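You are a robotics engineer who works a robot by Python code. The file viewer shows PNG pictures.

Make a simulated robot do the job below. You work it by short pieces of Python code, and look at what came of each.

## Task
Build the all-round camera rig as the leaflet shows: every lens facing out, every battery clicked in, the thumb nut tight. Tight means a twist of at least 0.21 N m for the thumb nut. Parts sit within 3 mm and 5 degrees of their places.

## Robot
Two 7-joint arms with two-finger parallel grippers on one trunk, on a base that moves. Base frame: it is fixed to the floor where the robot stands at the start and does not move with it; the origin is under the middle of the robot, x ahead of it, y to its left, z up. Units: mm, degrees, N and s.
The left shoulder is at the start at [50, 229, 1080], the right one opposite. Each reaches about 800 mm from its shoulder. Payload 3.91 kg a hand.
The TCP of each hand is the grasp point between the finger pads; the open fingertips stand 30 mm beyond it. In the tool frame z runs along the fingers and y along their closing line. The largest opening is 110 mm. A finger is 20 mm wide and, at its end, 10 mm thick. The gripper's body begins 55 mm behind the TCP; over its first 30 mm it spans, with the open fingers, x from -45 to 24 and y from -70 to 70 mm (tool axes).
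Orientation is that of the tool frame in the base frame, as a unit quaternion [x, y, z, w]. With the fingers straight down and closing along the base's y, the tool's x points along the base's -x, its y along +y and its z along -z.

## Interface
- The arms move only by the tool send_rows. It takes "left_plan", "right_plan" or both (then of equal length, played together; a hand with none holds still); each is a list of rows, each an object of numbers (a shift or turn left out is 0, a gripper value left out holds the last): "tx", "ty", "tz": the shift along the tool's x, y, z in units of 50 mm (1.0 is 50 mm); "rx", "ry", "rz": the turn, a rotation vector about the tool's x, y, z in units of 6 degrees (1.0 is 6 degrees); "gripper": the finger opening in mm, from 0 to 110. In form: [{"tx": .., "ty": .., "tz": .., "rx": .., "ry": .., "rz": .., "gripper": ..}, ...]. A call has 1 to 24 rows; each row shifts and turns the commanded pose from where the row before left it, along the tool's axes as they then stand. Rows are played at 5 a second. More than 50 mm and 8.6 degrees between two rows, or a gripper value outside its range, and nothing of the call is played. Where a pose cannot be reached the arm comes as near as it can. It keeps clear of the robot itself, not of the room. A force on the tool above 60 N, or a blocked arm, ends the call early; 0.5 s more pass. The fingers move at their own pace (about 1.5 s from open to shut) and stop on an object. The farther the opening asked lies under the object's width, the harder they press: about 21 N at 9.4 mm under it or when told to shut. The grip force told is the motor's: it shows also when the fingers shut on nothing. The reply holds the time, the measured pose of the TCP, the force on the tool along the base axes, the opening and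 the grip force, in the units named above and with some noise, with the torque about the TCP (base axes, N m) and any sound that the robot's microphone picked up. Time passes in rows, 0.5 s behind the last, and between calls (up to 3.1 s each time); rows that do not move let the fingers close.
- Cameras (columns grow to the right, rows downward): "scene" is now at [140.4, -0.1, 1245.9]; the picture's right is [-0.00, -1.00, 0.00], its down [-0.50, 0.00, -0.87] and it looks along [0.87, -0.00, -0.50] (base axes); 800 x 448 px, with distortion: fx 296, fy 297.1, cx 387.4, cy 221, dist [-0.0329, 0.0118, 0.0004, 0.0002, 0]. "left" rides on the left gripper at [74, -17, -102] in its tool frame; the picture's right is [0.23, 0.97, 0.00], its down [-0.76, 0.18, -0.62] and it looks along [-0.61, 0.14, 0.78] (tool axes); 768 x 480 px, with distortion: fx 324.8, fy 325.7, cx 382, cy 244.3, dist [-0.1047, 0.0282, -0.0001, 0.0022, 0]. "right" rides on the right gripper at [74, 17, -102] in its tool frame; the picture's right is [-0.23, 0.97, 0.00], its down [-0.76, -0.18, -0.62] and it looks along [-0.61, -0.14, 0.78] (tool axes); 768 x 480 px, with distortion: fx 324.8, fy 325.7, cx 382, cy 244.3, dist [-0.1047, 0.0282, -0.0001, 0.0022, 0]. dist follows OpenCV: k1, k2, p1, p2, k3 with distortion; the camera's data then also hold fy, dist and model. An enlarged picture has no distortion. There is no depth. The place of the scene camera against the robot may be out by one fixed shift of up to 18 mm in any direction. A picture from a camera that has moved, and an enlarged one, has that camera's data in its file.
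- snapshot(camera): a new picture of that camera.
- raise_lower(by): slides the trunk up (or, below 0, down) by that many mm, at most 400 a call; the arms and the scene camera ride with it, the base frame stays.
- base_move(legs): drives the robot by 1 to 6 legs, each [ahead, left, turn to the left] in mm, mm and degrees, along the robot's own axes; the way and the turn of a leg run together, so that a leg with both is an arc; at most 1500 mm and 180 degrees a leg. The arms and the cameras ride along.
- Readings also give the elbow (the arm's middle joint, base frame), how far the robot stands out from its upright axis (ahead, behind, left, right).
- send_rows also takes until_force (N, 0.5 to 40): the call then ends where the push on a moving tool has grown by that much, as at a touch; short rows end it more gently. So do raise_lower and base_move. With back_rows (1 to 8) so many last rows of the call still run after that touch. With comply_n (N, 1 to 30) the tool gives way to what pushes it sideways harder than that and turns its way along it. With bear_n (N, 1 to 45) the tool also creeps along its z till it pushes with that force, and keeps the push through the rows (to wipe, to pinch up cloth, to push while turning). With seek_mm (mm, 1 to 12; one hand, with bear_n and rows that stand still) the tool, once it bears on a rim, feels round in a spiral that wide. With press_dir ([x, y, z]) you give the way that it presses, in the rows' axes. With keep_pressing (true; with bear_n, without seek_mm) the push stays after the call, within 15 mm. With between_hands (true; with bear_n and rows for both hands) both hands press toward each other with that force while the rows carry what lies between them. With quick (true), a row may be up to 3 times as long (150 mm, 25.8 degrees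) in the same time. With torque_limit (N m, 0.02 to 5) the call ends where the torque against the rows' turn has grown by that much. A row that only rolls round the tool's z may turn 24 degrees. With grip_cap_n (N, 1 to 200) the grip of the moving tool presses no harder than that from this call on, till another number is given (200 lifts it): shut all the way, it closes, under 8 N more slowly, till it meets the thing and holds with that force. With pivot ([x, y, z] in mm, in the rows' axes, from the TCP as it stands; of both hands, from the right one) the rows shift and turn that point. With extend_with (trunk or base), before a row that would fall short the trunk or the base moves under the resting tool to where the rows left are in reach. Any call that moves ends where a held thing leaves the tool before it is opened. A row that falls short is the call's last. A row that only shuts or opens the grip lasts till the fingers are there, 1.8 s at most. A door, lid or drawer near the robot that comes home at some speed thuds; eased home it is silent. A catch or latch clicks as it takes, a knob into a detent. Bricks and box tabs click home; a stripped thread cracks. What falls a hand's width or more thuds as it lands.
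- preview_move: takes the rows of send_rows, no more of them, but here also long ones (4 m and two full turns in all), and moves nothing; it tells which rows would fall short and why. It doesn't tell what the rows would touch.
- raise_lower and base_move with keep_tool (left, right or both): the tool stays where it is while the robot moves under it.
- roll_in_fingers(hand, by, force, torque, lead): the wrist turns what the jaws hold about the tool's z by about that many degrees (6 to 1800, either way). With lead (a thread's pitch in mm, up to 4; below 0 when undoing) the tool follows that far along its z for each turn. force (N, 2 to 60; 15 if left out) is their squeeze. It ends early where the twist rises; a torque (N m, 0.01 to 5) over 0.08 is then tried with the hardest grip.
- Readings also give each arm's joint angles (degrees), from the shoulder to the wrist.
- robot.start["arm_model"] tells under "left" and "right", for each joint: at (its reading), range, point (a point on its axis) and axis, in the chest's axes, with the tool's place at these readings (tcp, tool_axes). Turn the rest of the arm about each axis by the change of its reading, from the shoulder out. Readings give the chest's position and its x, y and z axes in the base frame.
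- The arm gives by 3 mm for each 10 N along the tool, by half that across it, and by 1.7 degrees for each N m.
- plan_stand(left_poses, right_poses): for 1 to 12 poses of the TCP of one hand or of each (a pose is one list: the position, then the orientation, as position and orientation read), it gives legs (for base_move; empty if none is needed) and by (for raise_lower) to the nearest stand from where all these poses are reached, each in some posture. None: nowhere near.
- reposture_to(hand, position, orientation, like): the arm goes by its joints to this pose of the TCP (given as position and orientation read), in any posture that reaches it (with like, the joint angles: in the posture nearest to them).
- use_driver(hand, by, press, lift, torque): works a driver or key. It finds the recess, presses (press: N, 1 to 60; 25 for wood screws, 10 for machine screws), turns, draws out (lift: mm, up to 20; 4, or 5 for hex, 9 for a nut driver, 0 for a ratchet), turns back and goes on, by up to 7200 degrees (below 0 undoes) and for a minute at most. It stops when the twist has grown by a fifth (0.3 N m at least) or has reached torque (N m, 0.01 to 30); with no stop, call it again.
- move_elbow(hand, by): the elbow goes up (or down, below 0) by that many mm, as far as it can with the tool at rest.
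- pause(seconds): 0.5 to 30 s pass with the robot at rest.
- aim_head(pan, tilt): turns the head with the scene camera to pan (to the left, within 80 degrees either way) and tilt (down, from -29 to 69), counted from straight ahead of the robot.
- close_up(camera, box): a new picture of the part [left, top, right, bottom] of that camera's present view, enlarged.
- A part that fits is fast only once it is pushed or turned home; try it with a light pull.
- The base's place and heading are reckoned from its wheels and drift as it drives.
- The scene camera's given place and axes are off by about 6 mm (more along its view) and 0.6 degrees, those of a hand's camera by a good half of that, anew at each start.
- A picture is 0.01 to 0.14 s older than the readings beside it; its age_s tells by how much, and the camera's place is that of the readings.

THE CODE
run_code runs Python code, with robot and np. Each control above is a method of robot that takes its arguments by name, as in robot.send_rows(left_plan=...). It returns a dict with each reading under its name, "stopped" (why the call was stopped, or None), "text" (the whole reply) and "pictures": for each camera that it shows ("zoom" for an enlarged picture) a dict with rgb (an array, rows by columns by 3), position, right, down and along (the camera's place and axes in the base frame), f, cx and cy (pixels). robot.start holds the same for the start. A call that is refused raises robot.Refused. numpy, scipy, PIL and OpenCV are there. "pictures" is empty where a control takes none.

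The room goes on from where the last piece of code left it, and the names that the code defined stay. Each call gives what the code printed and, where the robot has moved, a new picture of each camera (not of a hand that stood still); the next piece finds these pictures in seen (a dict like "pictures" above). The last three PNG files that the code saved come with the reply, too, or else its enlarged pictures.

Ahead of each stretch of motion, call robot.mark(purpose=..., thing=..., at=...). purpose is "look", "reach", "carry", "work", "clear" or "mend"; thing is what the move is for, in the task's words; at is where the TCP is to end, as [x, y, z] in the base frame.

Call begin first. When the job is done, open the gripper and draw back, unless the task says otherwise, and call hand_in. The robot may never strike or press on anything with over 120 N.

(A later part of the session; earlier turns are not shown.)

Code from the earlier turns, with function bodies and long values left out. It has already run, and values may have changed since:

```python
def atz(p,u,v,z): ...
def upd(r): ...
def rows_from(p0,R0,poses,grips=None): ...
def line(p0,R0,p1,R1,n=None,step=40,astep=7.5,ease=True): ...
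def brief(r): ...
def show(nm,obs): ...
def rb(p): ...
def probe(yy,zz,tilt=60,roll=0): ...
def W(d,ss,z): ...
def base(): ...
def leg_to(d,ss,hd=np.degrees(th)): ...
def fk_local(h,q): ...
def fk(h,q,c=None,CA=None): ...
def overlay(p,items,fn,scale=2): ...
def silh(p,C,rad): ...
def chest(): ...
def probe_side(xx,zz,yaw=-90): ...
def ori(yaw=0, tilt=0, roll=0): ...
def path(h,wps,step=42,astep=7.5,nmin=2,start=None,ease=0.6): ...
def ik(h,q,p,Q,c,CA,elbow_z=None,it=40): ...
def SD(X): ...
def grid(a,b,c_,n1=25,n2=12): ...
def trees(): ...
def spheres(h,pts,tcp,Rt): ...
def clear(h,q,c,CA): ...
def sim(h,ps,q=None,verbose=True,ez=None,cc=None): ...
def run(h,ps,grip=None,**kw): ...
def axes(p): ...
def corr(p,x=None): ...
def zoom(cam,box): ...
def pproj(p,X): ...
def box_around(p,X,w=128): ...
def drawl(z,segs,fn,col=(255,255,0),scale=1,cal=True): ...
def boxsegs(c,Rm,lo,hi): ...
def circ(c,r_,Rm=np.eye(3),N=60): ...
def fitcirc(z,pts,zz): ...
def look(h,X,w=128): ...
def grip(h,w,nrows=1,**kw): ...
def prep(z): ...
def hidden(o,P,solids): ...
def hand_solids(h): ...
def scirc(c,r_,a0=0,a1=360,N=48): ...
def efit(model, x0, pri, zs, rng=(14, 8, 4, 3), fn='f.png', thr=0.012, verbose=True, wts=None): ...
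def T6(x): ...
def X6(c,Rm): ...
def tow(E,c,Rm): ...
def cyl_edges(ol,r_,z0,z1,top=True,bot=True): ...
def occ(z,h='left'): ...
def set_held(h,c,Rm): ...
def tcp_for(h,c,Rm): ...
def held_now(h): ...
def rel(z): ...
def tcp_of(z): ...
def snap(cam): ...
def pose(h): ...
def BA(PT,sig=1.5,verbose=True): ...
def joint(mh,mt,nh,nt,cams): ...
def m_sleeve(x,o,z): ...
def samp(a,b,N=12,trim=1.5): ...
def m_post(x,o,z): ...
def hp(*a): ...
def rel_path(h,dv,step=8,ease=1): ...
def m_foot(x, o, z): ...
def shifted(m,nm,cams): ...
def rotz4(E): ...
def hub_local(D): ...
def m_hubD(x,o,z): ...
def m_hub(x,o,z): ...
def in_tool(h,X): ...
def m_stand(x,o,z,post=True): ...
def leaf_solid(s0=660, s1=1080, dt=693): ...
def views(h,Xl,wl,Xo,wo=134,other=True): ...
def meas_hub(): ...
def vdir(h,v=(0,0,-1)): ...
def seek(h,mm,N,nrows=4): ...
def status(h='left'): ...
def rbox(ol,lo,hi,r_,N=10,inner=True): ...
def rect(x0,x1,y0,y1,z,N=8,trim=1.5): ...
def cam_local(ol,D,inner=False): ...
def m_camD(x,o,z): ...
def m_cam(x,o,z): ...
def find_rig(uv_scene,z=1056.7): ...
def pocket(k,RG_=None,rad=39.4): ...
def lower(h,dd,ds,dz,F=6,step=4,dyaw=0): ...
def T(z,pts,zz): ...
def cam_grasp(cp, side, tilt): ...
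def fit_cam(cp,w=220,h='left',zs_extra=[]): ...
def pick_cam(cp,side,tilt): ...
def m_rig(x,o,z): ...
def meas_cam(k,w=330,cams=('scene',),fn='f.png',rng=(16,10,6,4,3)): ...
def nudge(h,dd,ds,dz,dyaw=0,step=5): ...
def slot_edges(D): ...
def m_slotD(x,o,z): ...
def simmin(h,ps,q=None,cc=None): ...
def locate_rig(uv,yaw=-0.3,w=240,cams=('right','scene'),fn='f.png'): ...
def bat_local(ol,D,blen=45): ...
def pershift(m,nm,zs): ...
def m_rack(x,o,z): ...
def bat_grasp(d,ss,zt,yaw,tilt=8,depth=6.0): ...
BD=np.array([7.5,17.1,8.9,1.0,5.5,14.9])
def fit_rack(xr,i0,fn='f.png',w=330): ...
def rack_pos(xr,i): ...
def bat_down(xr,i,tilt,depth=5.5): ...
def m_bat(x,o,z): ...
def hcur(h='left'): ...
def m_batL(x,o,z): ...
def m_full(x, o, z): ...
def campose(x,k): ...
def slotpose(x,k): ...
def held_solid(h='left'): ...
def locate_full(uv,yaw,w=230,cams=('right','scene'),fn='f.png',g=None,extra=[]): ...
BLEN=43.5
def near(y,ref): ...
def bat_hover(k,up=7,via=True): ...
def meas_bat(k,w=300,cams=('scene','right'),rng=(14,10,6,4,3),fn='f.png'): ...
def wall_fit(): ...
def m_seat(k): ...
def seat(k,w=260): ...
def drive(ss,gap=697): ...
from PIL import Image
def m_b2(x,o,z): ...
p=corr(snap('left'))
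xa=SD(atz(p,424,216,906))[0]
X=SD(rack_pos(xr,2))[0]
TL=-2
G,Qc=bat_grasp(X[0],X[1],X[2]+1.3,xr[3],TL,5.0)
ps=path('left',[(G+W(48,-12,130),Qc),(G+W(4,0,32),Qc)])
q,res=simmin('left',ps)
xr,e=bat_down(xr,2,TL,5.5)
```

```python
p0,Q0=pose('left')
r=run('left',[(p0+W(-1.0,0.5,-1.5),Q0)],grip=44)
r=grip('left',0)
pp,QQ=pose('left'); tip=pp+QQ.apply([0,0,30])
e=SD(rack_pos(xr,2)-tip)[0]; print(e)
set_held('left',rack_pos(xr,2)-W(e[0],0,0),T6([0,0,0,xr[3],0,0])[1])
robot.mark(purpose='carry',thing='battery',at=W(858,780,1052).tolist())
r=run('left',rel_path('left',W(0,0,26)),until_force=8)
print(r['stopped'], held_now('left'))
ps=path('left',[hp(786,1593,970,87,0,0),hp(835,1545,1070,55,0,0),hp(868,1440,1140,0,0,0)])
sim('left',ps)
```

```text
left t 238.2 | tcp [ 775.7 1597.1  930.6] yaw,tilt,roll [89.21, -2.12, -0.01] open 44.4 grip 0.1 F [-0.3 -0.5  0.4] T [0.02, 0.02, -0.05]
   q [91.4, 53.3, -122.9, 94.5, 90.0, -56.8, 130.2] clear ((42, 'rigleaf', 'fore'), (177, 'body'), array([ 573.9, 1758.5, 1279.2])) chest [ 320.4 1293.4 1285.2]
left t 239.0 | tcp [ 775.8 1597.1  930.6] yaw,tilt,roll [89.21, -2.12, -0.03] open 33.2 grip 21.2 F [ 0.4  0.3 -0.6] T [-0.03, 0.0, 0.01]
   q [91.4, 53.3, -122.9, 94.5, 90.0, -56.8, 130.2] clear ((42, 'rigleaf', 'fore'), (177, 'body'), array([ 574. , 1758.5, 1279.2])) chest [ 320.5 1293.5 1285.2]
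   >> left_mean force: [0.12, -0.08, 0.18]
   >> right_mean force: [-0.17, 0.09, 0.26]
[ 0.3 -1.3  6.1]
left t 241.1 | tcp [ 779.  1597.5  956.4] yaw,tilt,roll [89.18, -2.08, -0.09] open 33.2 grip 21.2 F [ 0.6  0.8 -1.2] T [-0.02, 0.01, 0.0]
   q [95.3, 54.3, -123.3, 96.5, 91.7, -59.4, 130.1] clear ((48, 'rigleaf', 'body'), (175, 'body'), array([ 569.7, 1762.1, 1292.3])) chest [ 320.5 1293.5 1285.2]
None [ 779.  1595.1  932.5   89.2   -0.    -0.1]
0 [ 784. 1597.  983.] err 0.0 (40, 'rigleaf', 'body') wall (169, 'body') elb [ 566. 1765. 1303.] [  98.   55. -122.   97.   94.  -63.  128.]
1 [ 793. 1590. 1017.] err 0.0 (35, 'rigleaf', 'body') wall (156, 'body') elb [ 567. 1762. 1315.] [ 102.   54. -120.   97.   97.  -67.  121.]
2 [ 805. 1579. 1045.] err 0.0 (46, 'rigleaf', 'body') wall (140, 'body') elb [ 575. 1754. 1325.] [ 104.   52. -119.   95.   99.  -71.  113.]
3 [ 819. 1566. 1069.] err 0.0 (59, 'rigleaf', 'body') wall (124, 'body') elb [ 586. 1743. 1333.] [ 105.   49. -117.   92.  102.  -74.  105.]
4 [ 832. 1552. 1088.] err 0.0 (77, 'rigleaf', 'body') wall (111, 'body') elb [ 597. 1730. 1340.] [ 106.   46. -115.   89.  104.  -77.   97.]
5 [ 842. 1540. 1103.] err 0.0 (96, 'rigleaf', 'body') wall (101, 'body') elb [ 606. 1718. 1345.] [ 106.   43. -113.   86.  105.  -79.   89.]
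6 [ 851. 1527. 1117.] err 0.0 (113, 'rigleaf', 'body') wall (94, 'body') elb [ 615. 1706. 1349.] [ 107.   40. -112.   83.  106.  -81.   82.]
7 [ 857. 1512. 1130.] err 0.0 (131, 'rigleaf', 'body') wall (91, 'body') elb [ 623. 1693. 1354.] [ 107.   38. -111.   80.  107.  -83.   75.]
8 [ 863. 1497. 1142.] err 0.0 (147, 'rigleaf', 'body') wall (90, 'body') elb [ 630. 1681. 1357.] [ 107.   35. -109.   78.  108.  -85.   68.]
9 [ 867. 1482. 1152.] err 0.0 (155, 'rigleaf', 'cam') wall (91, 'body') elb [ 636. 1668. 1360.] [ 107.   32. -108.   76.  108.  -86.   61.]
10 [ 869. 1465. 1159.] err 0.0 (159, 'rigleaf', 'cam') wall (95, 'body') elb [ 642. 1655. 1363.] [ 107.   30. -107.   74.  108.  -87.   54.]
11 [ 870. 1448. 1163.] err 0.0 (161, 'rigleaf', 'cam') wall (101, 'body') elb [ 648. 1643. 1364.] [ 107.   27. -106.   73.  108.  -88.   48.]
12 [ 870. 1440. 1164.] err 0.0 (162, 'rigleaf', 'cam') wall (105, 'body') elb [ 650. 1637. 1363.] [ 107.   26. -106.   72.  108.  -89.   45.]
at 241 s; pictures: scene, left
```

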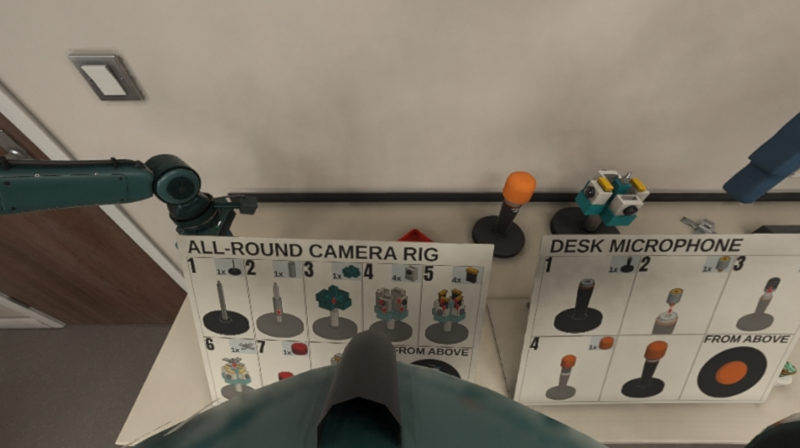

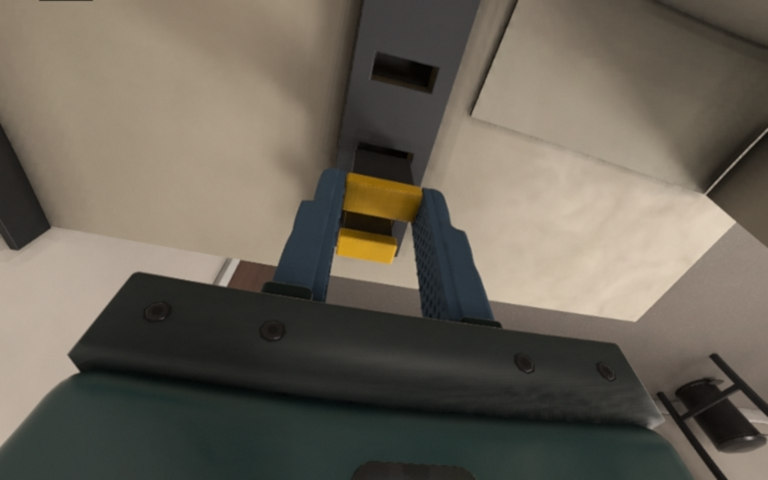

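```python
ps=path('left',[hp(788,1593,970,87,0,0),hp(838,1530,1072,52,0,0),hp(868,1410,1140,0,0,0)])
q,res=simmin('left',ps); print(res)
if res[0][0]>30:
    r=run('left',ps)
    drive(690,gap=695)
    WF=wall_fit()
```

```text
((35, 'rigleaf', 'body', 1), 'wall', 90, 'err', np.float64(0.0), 'elb', [658.0, 1616.0, 1363.0], [106.0, 22.0, -105.0, 70.0, 109.0, -88.0, 47.0])
left t 244.0 | tcp [ 868.8 1405.2 1163. ] yaw,tilt,roll [0.04, -2.01, 0.21] open 33.2 grip 20.8 F [ 0.3 -0.2 -1.1] T [0.0, -0.01, 0.0]
   q [106.0, 21.3, -104.1, 70.8, 108.1, -89.0, 47.8] clear ((161, 'rigleaf', 'cam'), (107, 'body'), array([ 660.1, 1614.7, 1361.9])) chest [ 321.2 1294.4 1285. ]
left t 249.5 | tcp [ 865.1  816.2 1164.1] yaw,tilt,roll [1.23, -2.02, 0.3] open 33.2 grip 21.0 F [-0.9 -1.1  0. ] T [0.01, 0.0, 0.0]
   q [106.0, 21.3, -104.1, 70.9, 108.1, -89.0, 48.0] clear ((90, 'post', 'tip'), (110, 'body'), array([ 651.9, 1020.1, 1363.9])) chest [ 319.1  693.7 1286.6]
base [323.7 697.8   0. ] -40.6
wall: d(s)=1002.4+0.0086 s  (0.49 deg), n=79; robot to strip 684.8; heading vs wall 1.14
at 249 s; pictures: scene, right, left
```

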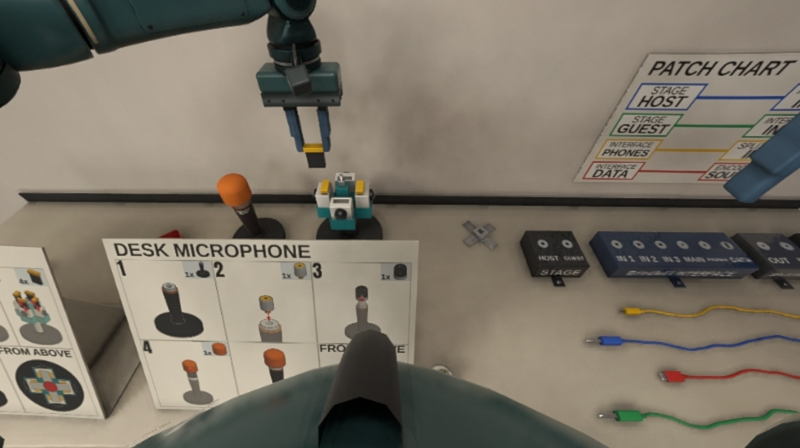

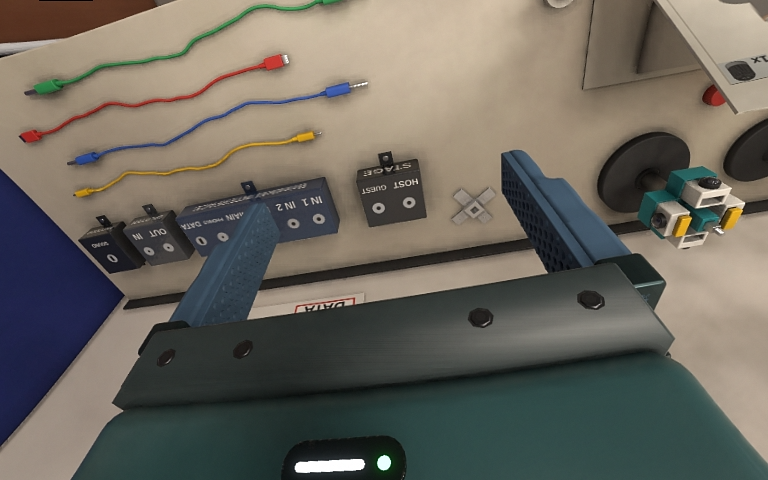

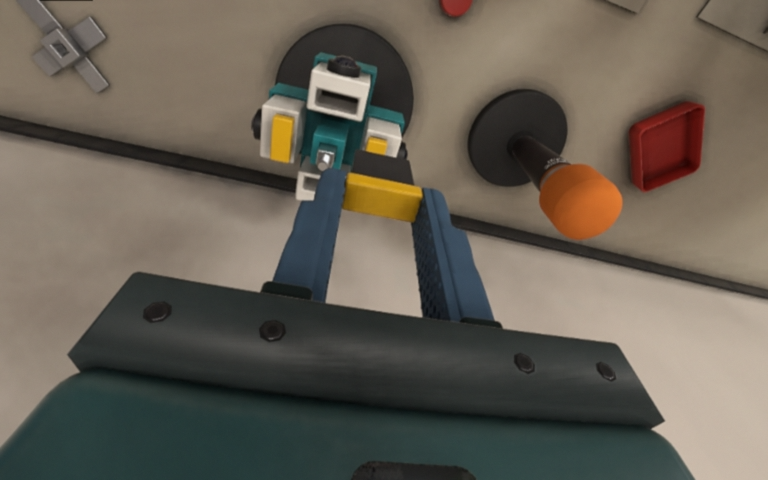

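```python
RF=locate_full((322.5,166),-0.4,extra=held_solid())[:16]
print(RF[:4])
def fit_heldbat(cams=('scene',),fn='g.png'):
    h0=held_now('left')
    Xc=W(h0[0],h0[1],h0[2]-18)
    zs=[occ(look('left',W(h0[0],h0[1],h0[2]-10),150))]+[occ(look(c_,Xc,134)) for c_ in cams]
    def mm(x,o,z):
        xx=np.r_[x[:6],BLEN,BD[4],BD[5]].astype(float)
        if z is not zs[0]: xx[:3]+=x[6:9]
        return m_batL(xx,o,z)
    x=efit(mm,np.r_[h0,0,0,1],(1,1,0.7,1,3,3,2,2,2),zs,rng=(10,6,4,3),fn=fn)
    print(x[:6]-h0,x[6:]); return x
xb=fit_heldbat()
```

```text
fit [890.85, 782.53, 958.07, -0.32, -0.05, -0.13, -0.03, 0.17, 0.15, -0.04, -0.76, 0.15, 0.05, -0.07, -0.27, 0.23, -0.33, -1.58, 2.61, -1.26, 1.11, 1.04] +- [0.14, 0.08, 0.43, 0.09, 0.21, 0.16, 0.56, 0.19, 0.29, 0.51, 0.13, 0.11, 0.4, 0.15, 0.21, 0.47, 0.47, 0.56, 0.65, 0.84, 0.21, 0.84] [(284, 0.39), (317, 0.57), (360, 0.47)]
[890.9 782.5 958.1  -0.3]
fit [862.88, 816.65, 1140.37, 1.13, -0.01, -0.21, 0.14, 1.83, 1.17] +- [0.36, 0.34, 0.56, 0.46, 0.3, 0.47, 1.44, 0.44, 1.09] [(40, 0.35), (42, 0.36)]
[ 0.2  0.4  0.2 -0.1  0.1 -0.5] [0.1 1.8 1.2]
at 249 s; pictures: f.png, g.png
```

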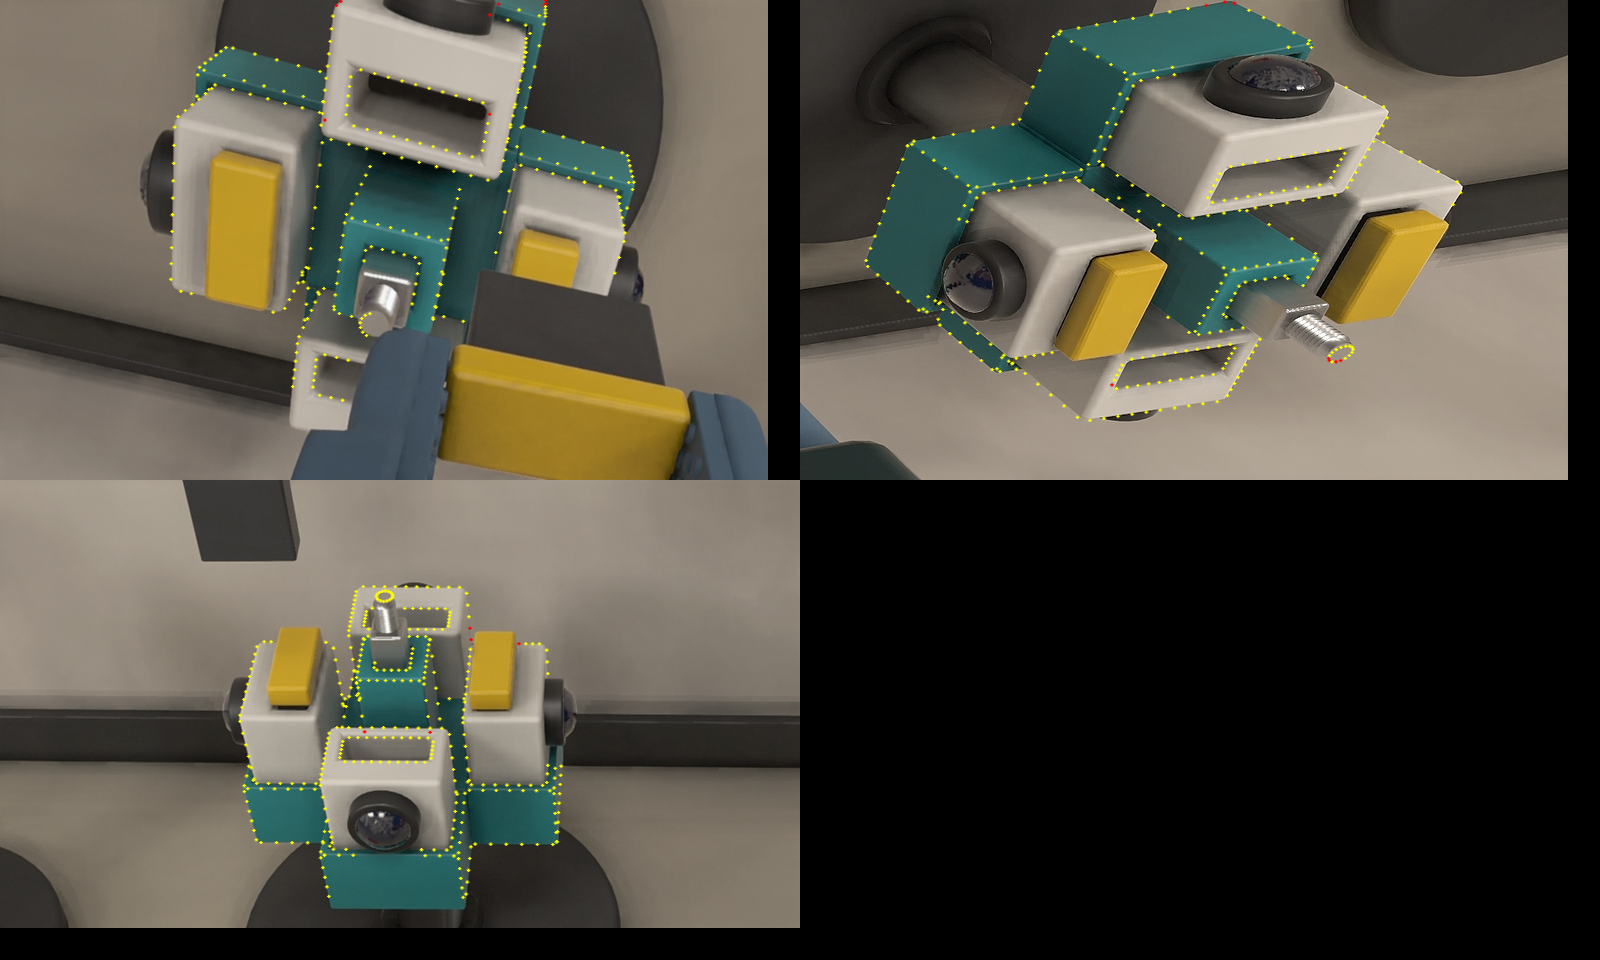

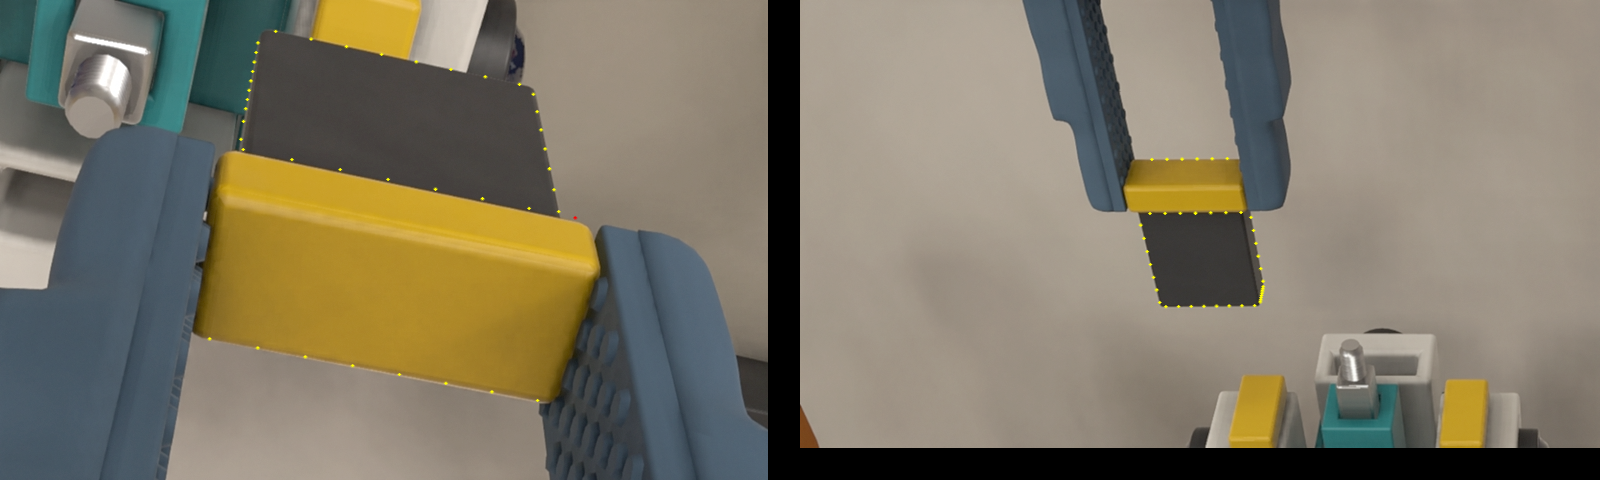

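```python
p=corr(snap('left')); Xp=atz(p,60,48,870); print(SD(Xp))
P1=look('left',Xp,150); P2=look('right',Xp,128); P3=look('scene',Xp,134)
RFp=RF.copy()
im=np.zeros((960,1600,3),np.uint8)
im[:480,:768]=P1['rgb']; im[:480,800:1568]=P2['rgb']; im[480:928,:800]=P3['rgb']
Image.fromarray(im).save('plate.png')
set_held('left',*T6(xb[:6]))
sp=slotpose(RF,2); print(sp)
Hh=bat_hover(2)
ps=path('left',[hp(sp[0],sp[1]+4,1108,0,0,0),Hh],step=30)
robot.mark(purpose='carry',thing='battery',at=(Hh[0]-np.array([0,0,41])).tolist())
r=run('left',ps)
x,m=meas_bat(2)
```

```text
[[901.2 459.8 870. ]]
[ 856.   782.6 1019.5  179.7    0.     0. ]
left t 251.2 | tcp [ 859.8  783.7 1096.7] yaw,tilt,roll [-0.11, -2.14, 0.68] open 33.2 grip 21.1 F [-0.2  0.9  0.4] T [0.0, -0.02, 0.01]
   q [99.1, 17.2, -105.0, 71.1, 103.6, -83.2, 51.0] clear ((36, 'post', 'tip'), (117, 'body'), array([ 664.5, 1001.3, 1327.1])) chest [ 318.3  696.  1284.5]
bat [857.48, 784.33, 1073.54, -0.24, 0.29, 0.19] rig [890.5, 782.97, 957.52, -0.29]
miss d,s,yaw [-1.48, -1.38, -0.01] bottom above top 11.12
at 251 s; pictures: scene, left, plate.png, f.png
```

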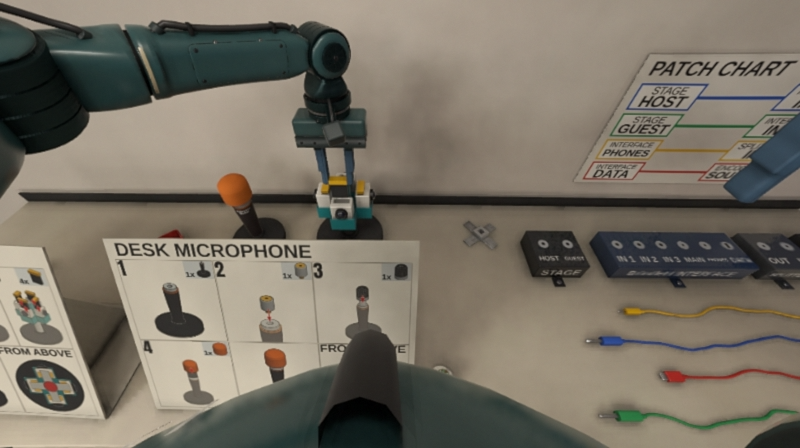

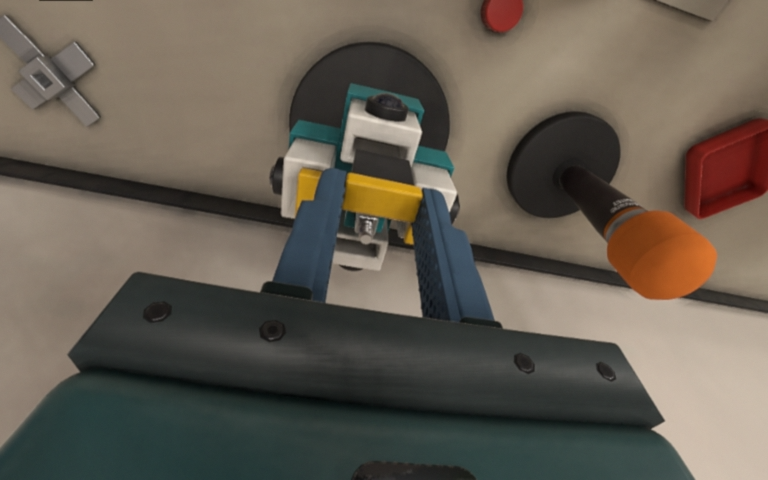

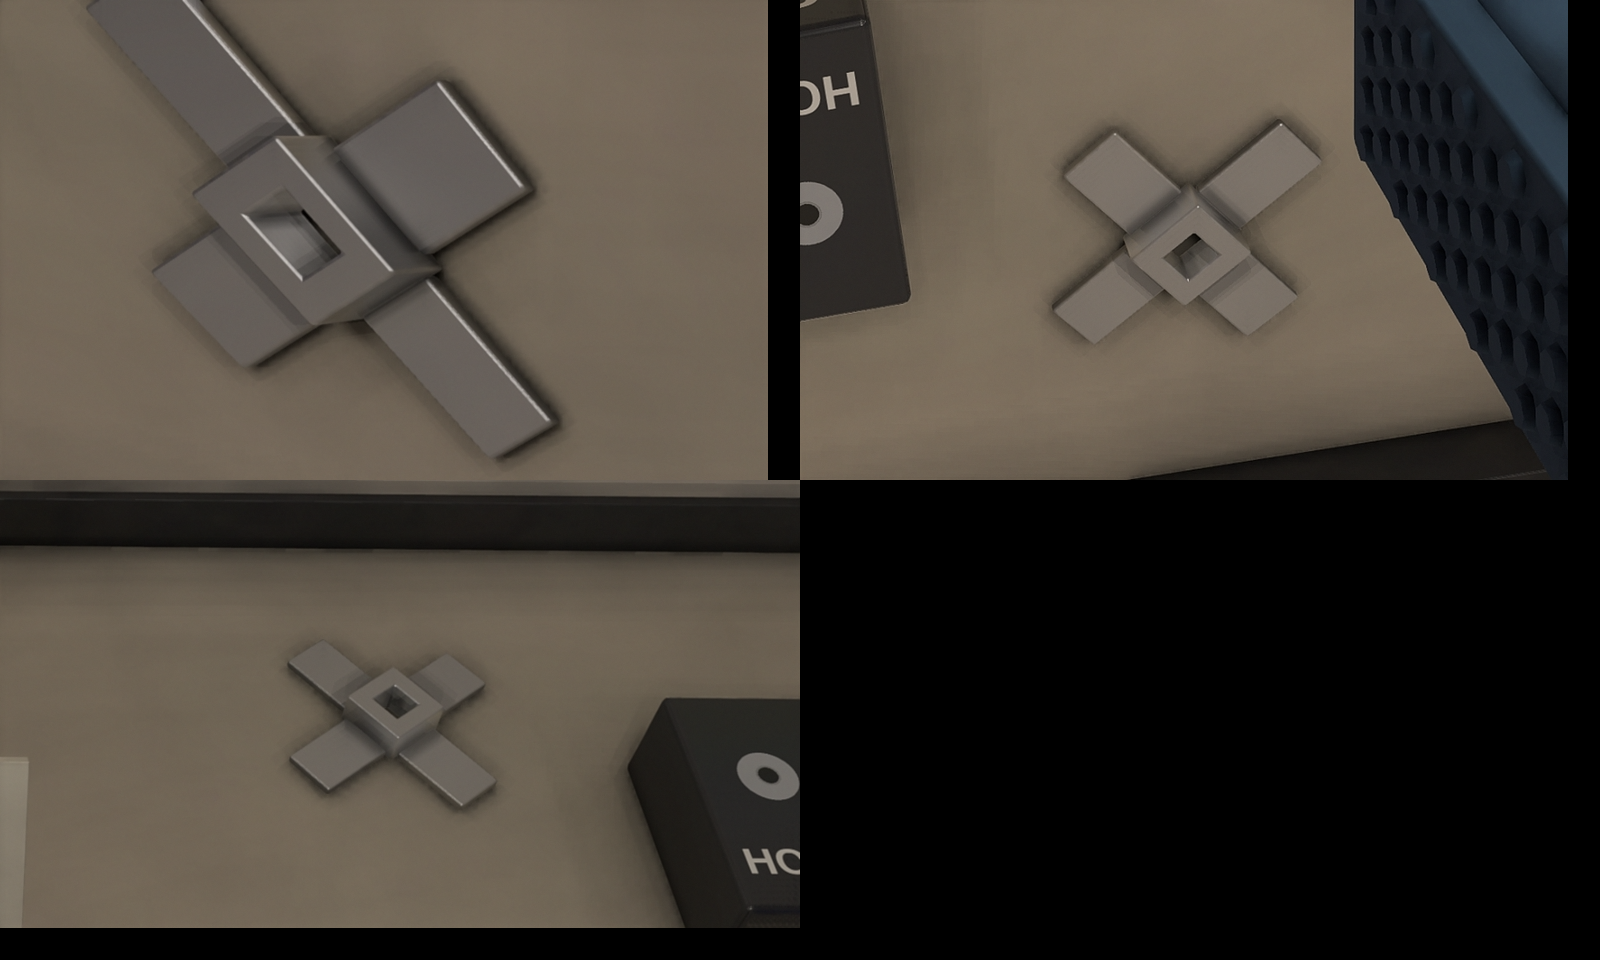

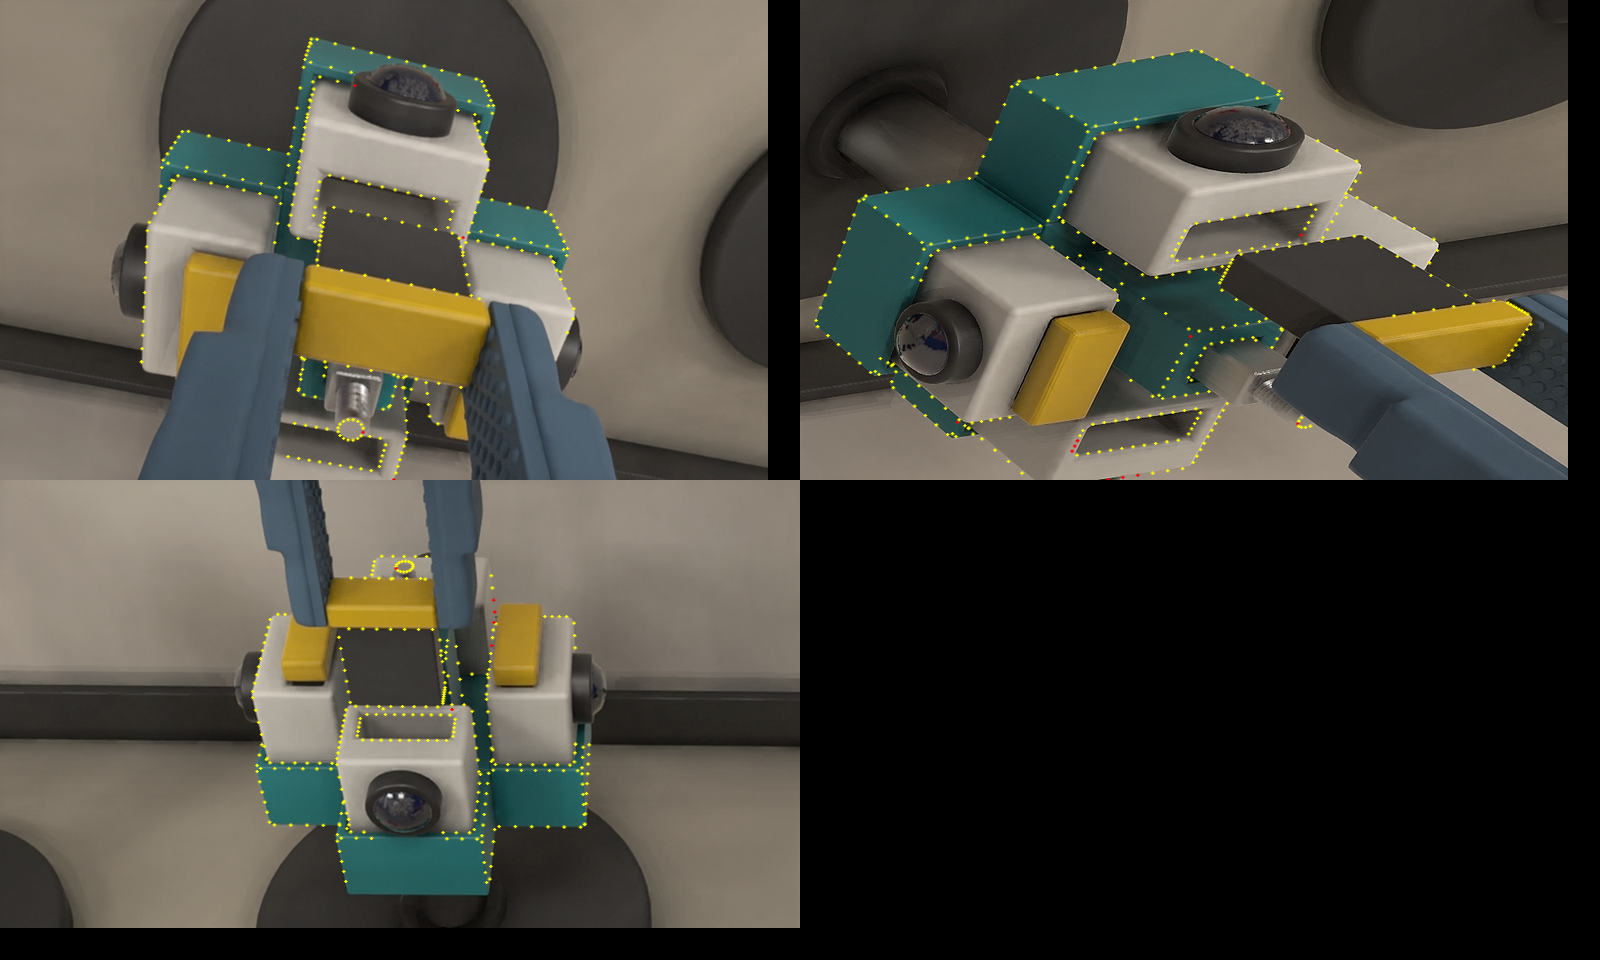

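```python
set_held('left',*T6(x[:6])); RF=x[6:22]
r=nudge('left',m[0],m[1],-7.5)
x,m=meas_bat(2)
```

```text
left t 252.0 | tcp [ 857.1  781.9 1088.9] yaw,tilt,roll [-0.23, -2.1, 0.6] open 33.2 grip 21.0 F [ 0.4 -0.3  0.4] T [-0.01, -0.01, -0.02]
   q [99.0, 17.1, -106.4, 71.8, 103.9, -81.7, 51.4] clear ((35, 'post', 'tip'), (119, 'body'), array([ 665.1, 1000.6, 1326.8])) chest [ 318.7  695.7 1285.1]
bat [854.86, 782.58, 1065.87, -0.42, 0.54, 0.28] rig [890.57, 782.13, 957.64, -0.3]
miss d,s,yaw [1.36, -0.49, 0.13] bottom above top 3.34
at 252 s; pictures: scene, left, f.png
```

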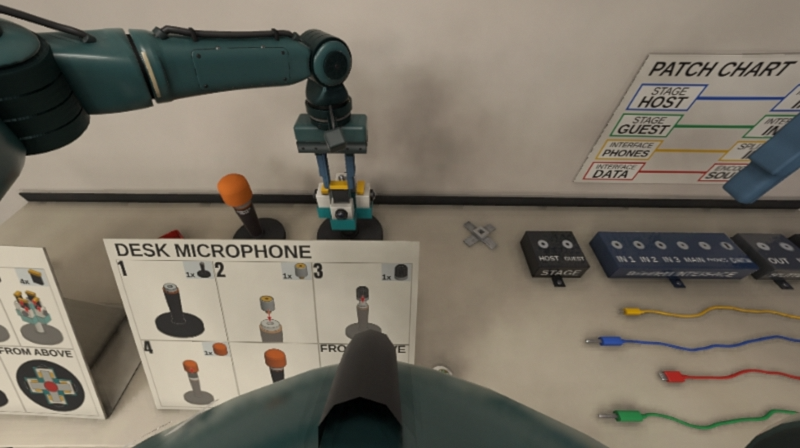

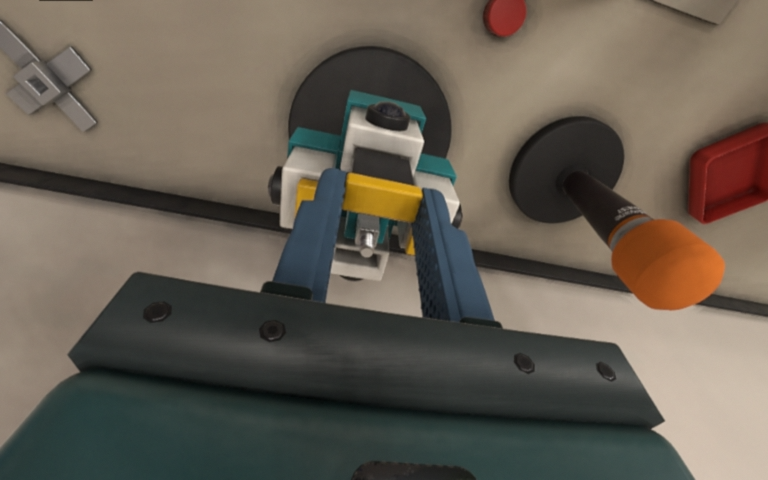

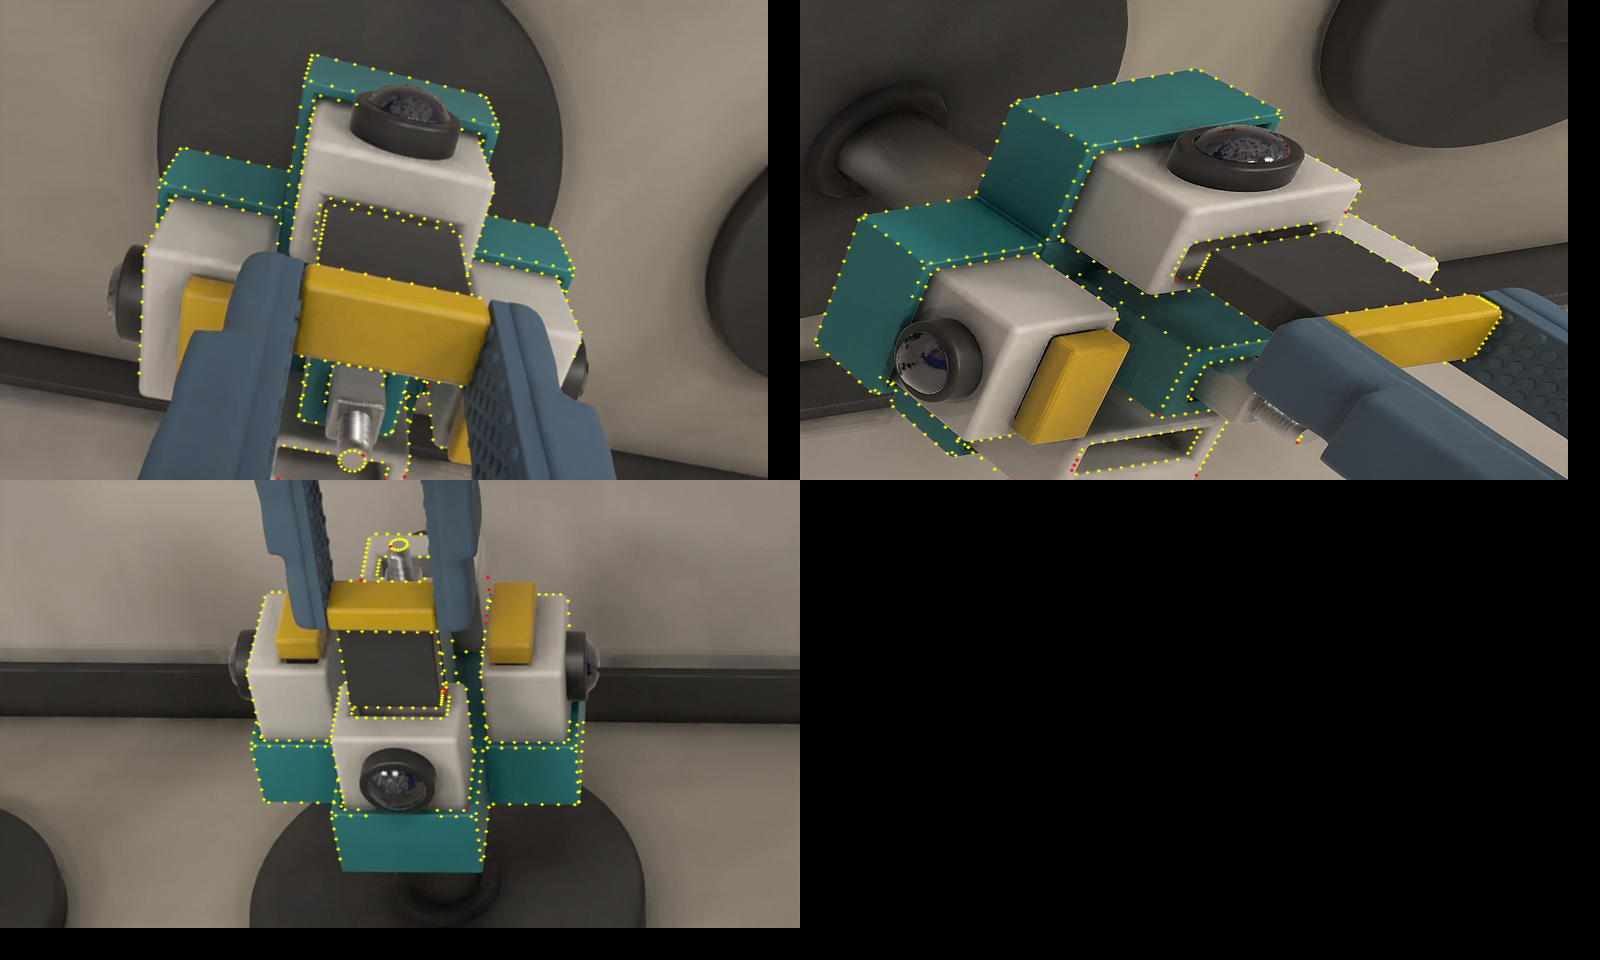

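```python
set_held('left',*T6(x[:6])); RF=x[6:22]
r,hn=lower('left',1.1,-0.4,30,F=6)
print(r['stopped'])
x,m=meas_bat(2)
```

```text
left t 254.4 | tcp [ 857.4  781.7 1064.1] yaw,tilt,roll [-0.16, -2.26, 0.62] open 33.2 grip 21.4 F [-0.6 -0.2 -0.5] T [-0.01, 0.0, -0.03]
   q [96.3, 16.8, -106.7, 71.2, 102.1, -79.9, 51.5] clear ((32, 'post', 'tip'), (118, 'body'), array([ 667.1,  999. , 1312.5])) chest [ 318.7  695.7 1285. ]
   >> stopped in row 8 (left hand): the force on the tool changed by as much as was asked; the commanded pose now lies on the row's line, as far along as the tool got
held [855.01, 782.4, 1041.08, -0.34, 0.7, 0.3]
stopped in row 8 (left hand): the force on the tool changed by as much as was asked; the commanded pose now lies on the row's line, as far along as the tool got
bat [854.96, 782.45, 1041.2, -0.3, 0.79, 0.29] rig [889.83, 782.68, 957.73, -0.25]
miss d,s,yaw [0.6, 0.11, 0.14] bottom above top -21.43
at 254 s; pictures: scene, left, f.png
```

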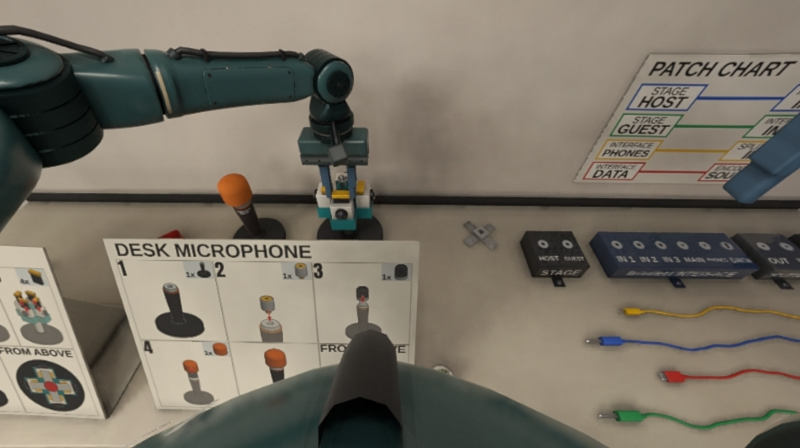

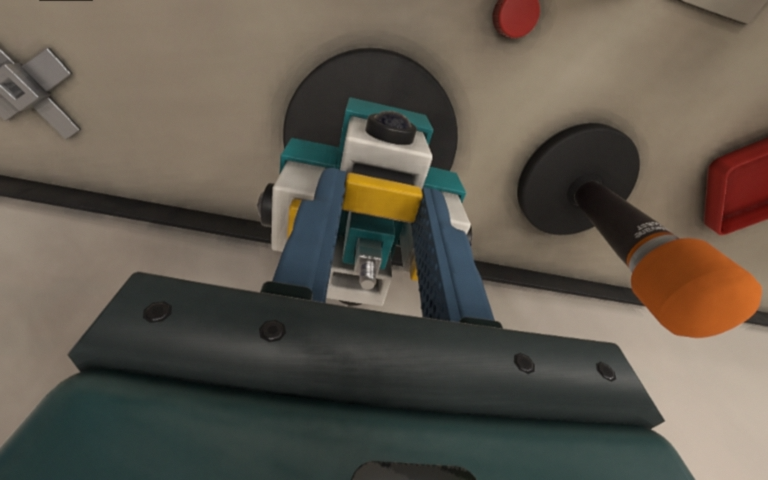

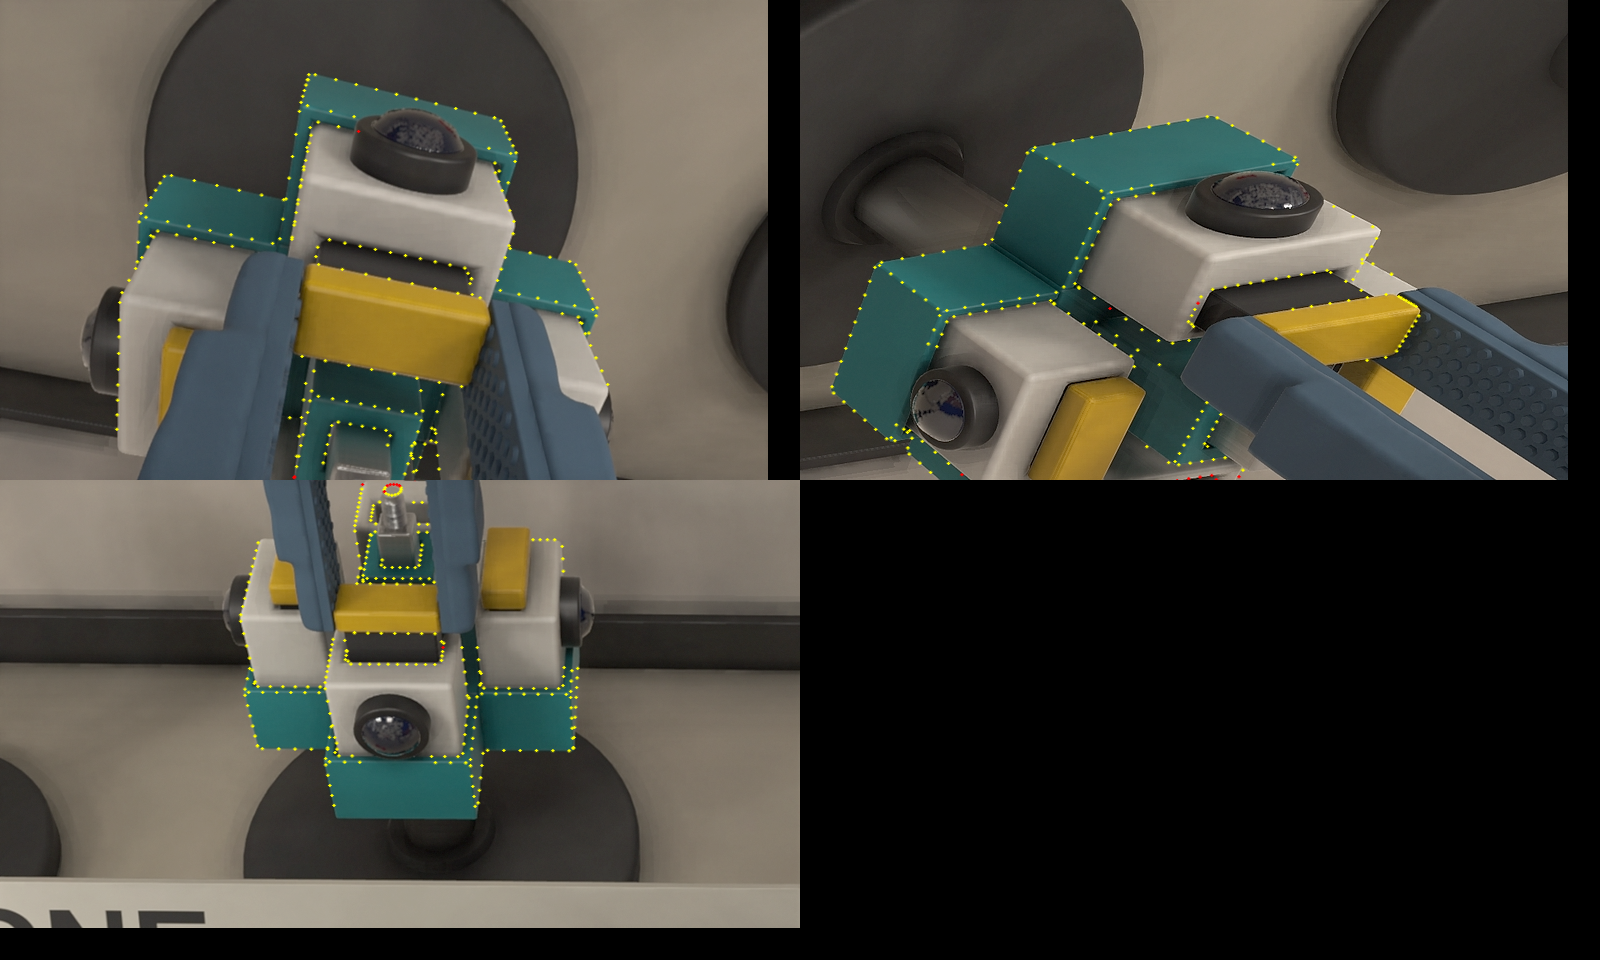

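```python
set_held('left',*T6(x[:6])); RF=x[6:22]
robot.mark(purpose='work',thing='battery',at=(pose('left')[0]-np.array([0,0,13])).tolist())
r=run('left',rel_path('left',W(-0.5,0,-31),step=3.5),until_force=22)
print(r['stopped'], held_now('left'))
x,m=meas_bat(2)
```

```text
left t 256.8 | tcp [ 858.2  783.2 1050.6] yaw,tilt,roll [-0.23, -1.66, 0.32] open 33.2 grip 20.9 F [0.2 0.4 1.1] T [0.07, 0.04, -0.04]
   q [94.6, 17.1, -106.4, 71.6, 100.2, -78.4, 51.9] clear ((32, 'post', 'tip'), (119, 'body'), array([ 667.1, 1000.5, 1303.7])) chest [ 318.3  695.6 1284.9]
   >> heard: snap
   >> stopped in row 9 (left hand): the force on the tool changed by as much as was asked; the commanded pose now lies on the row's line, as far along as the tool got
stopped in row 9 (left hand): the force on the tool changed by as much as was asked; the commanded pose now lies on the row's line, as far along as the tool got [ 856.   783.9 1027.6   -0.4    0.2   -0. ]
bat [856.06, 783.93, 1027.65, -0.35, 0.12, 0.01] rig [890.89, 784.25, 957.87, -0.11]
miss d,s,yaw [0.03, 0.09, 0.42] bottom above top -35.13
at 257 s; pictures: scene, left, f.png
```

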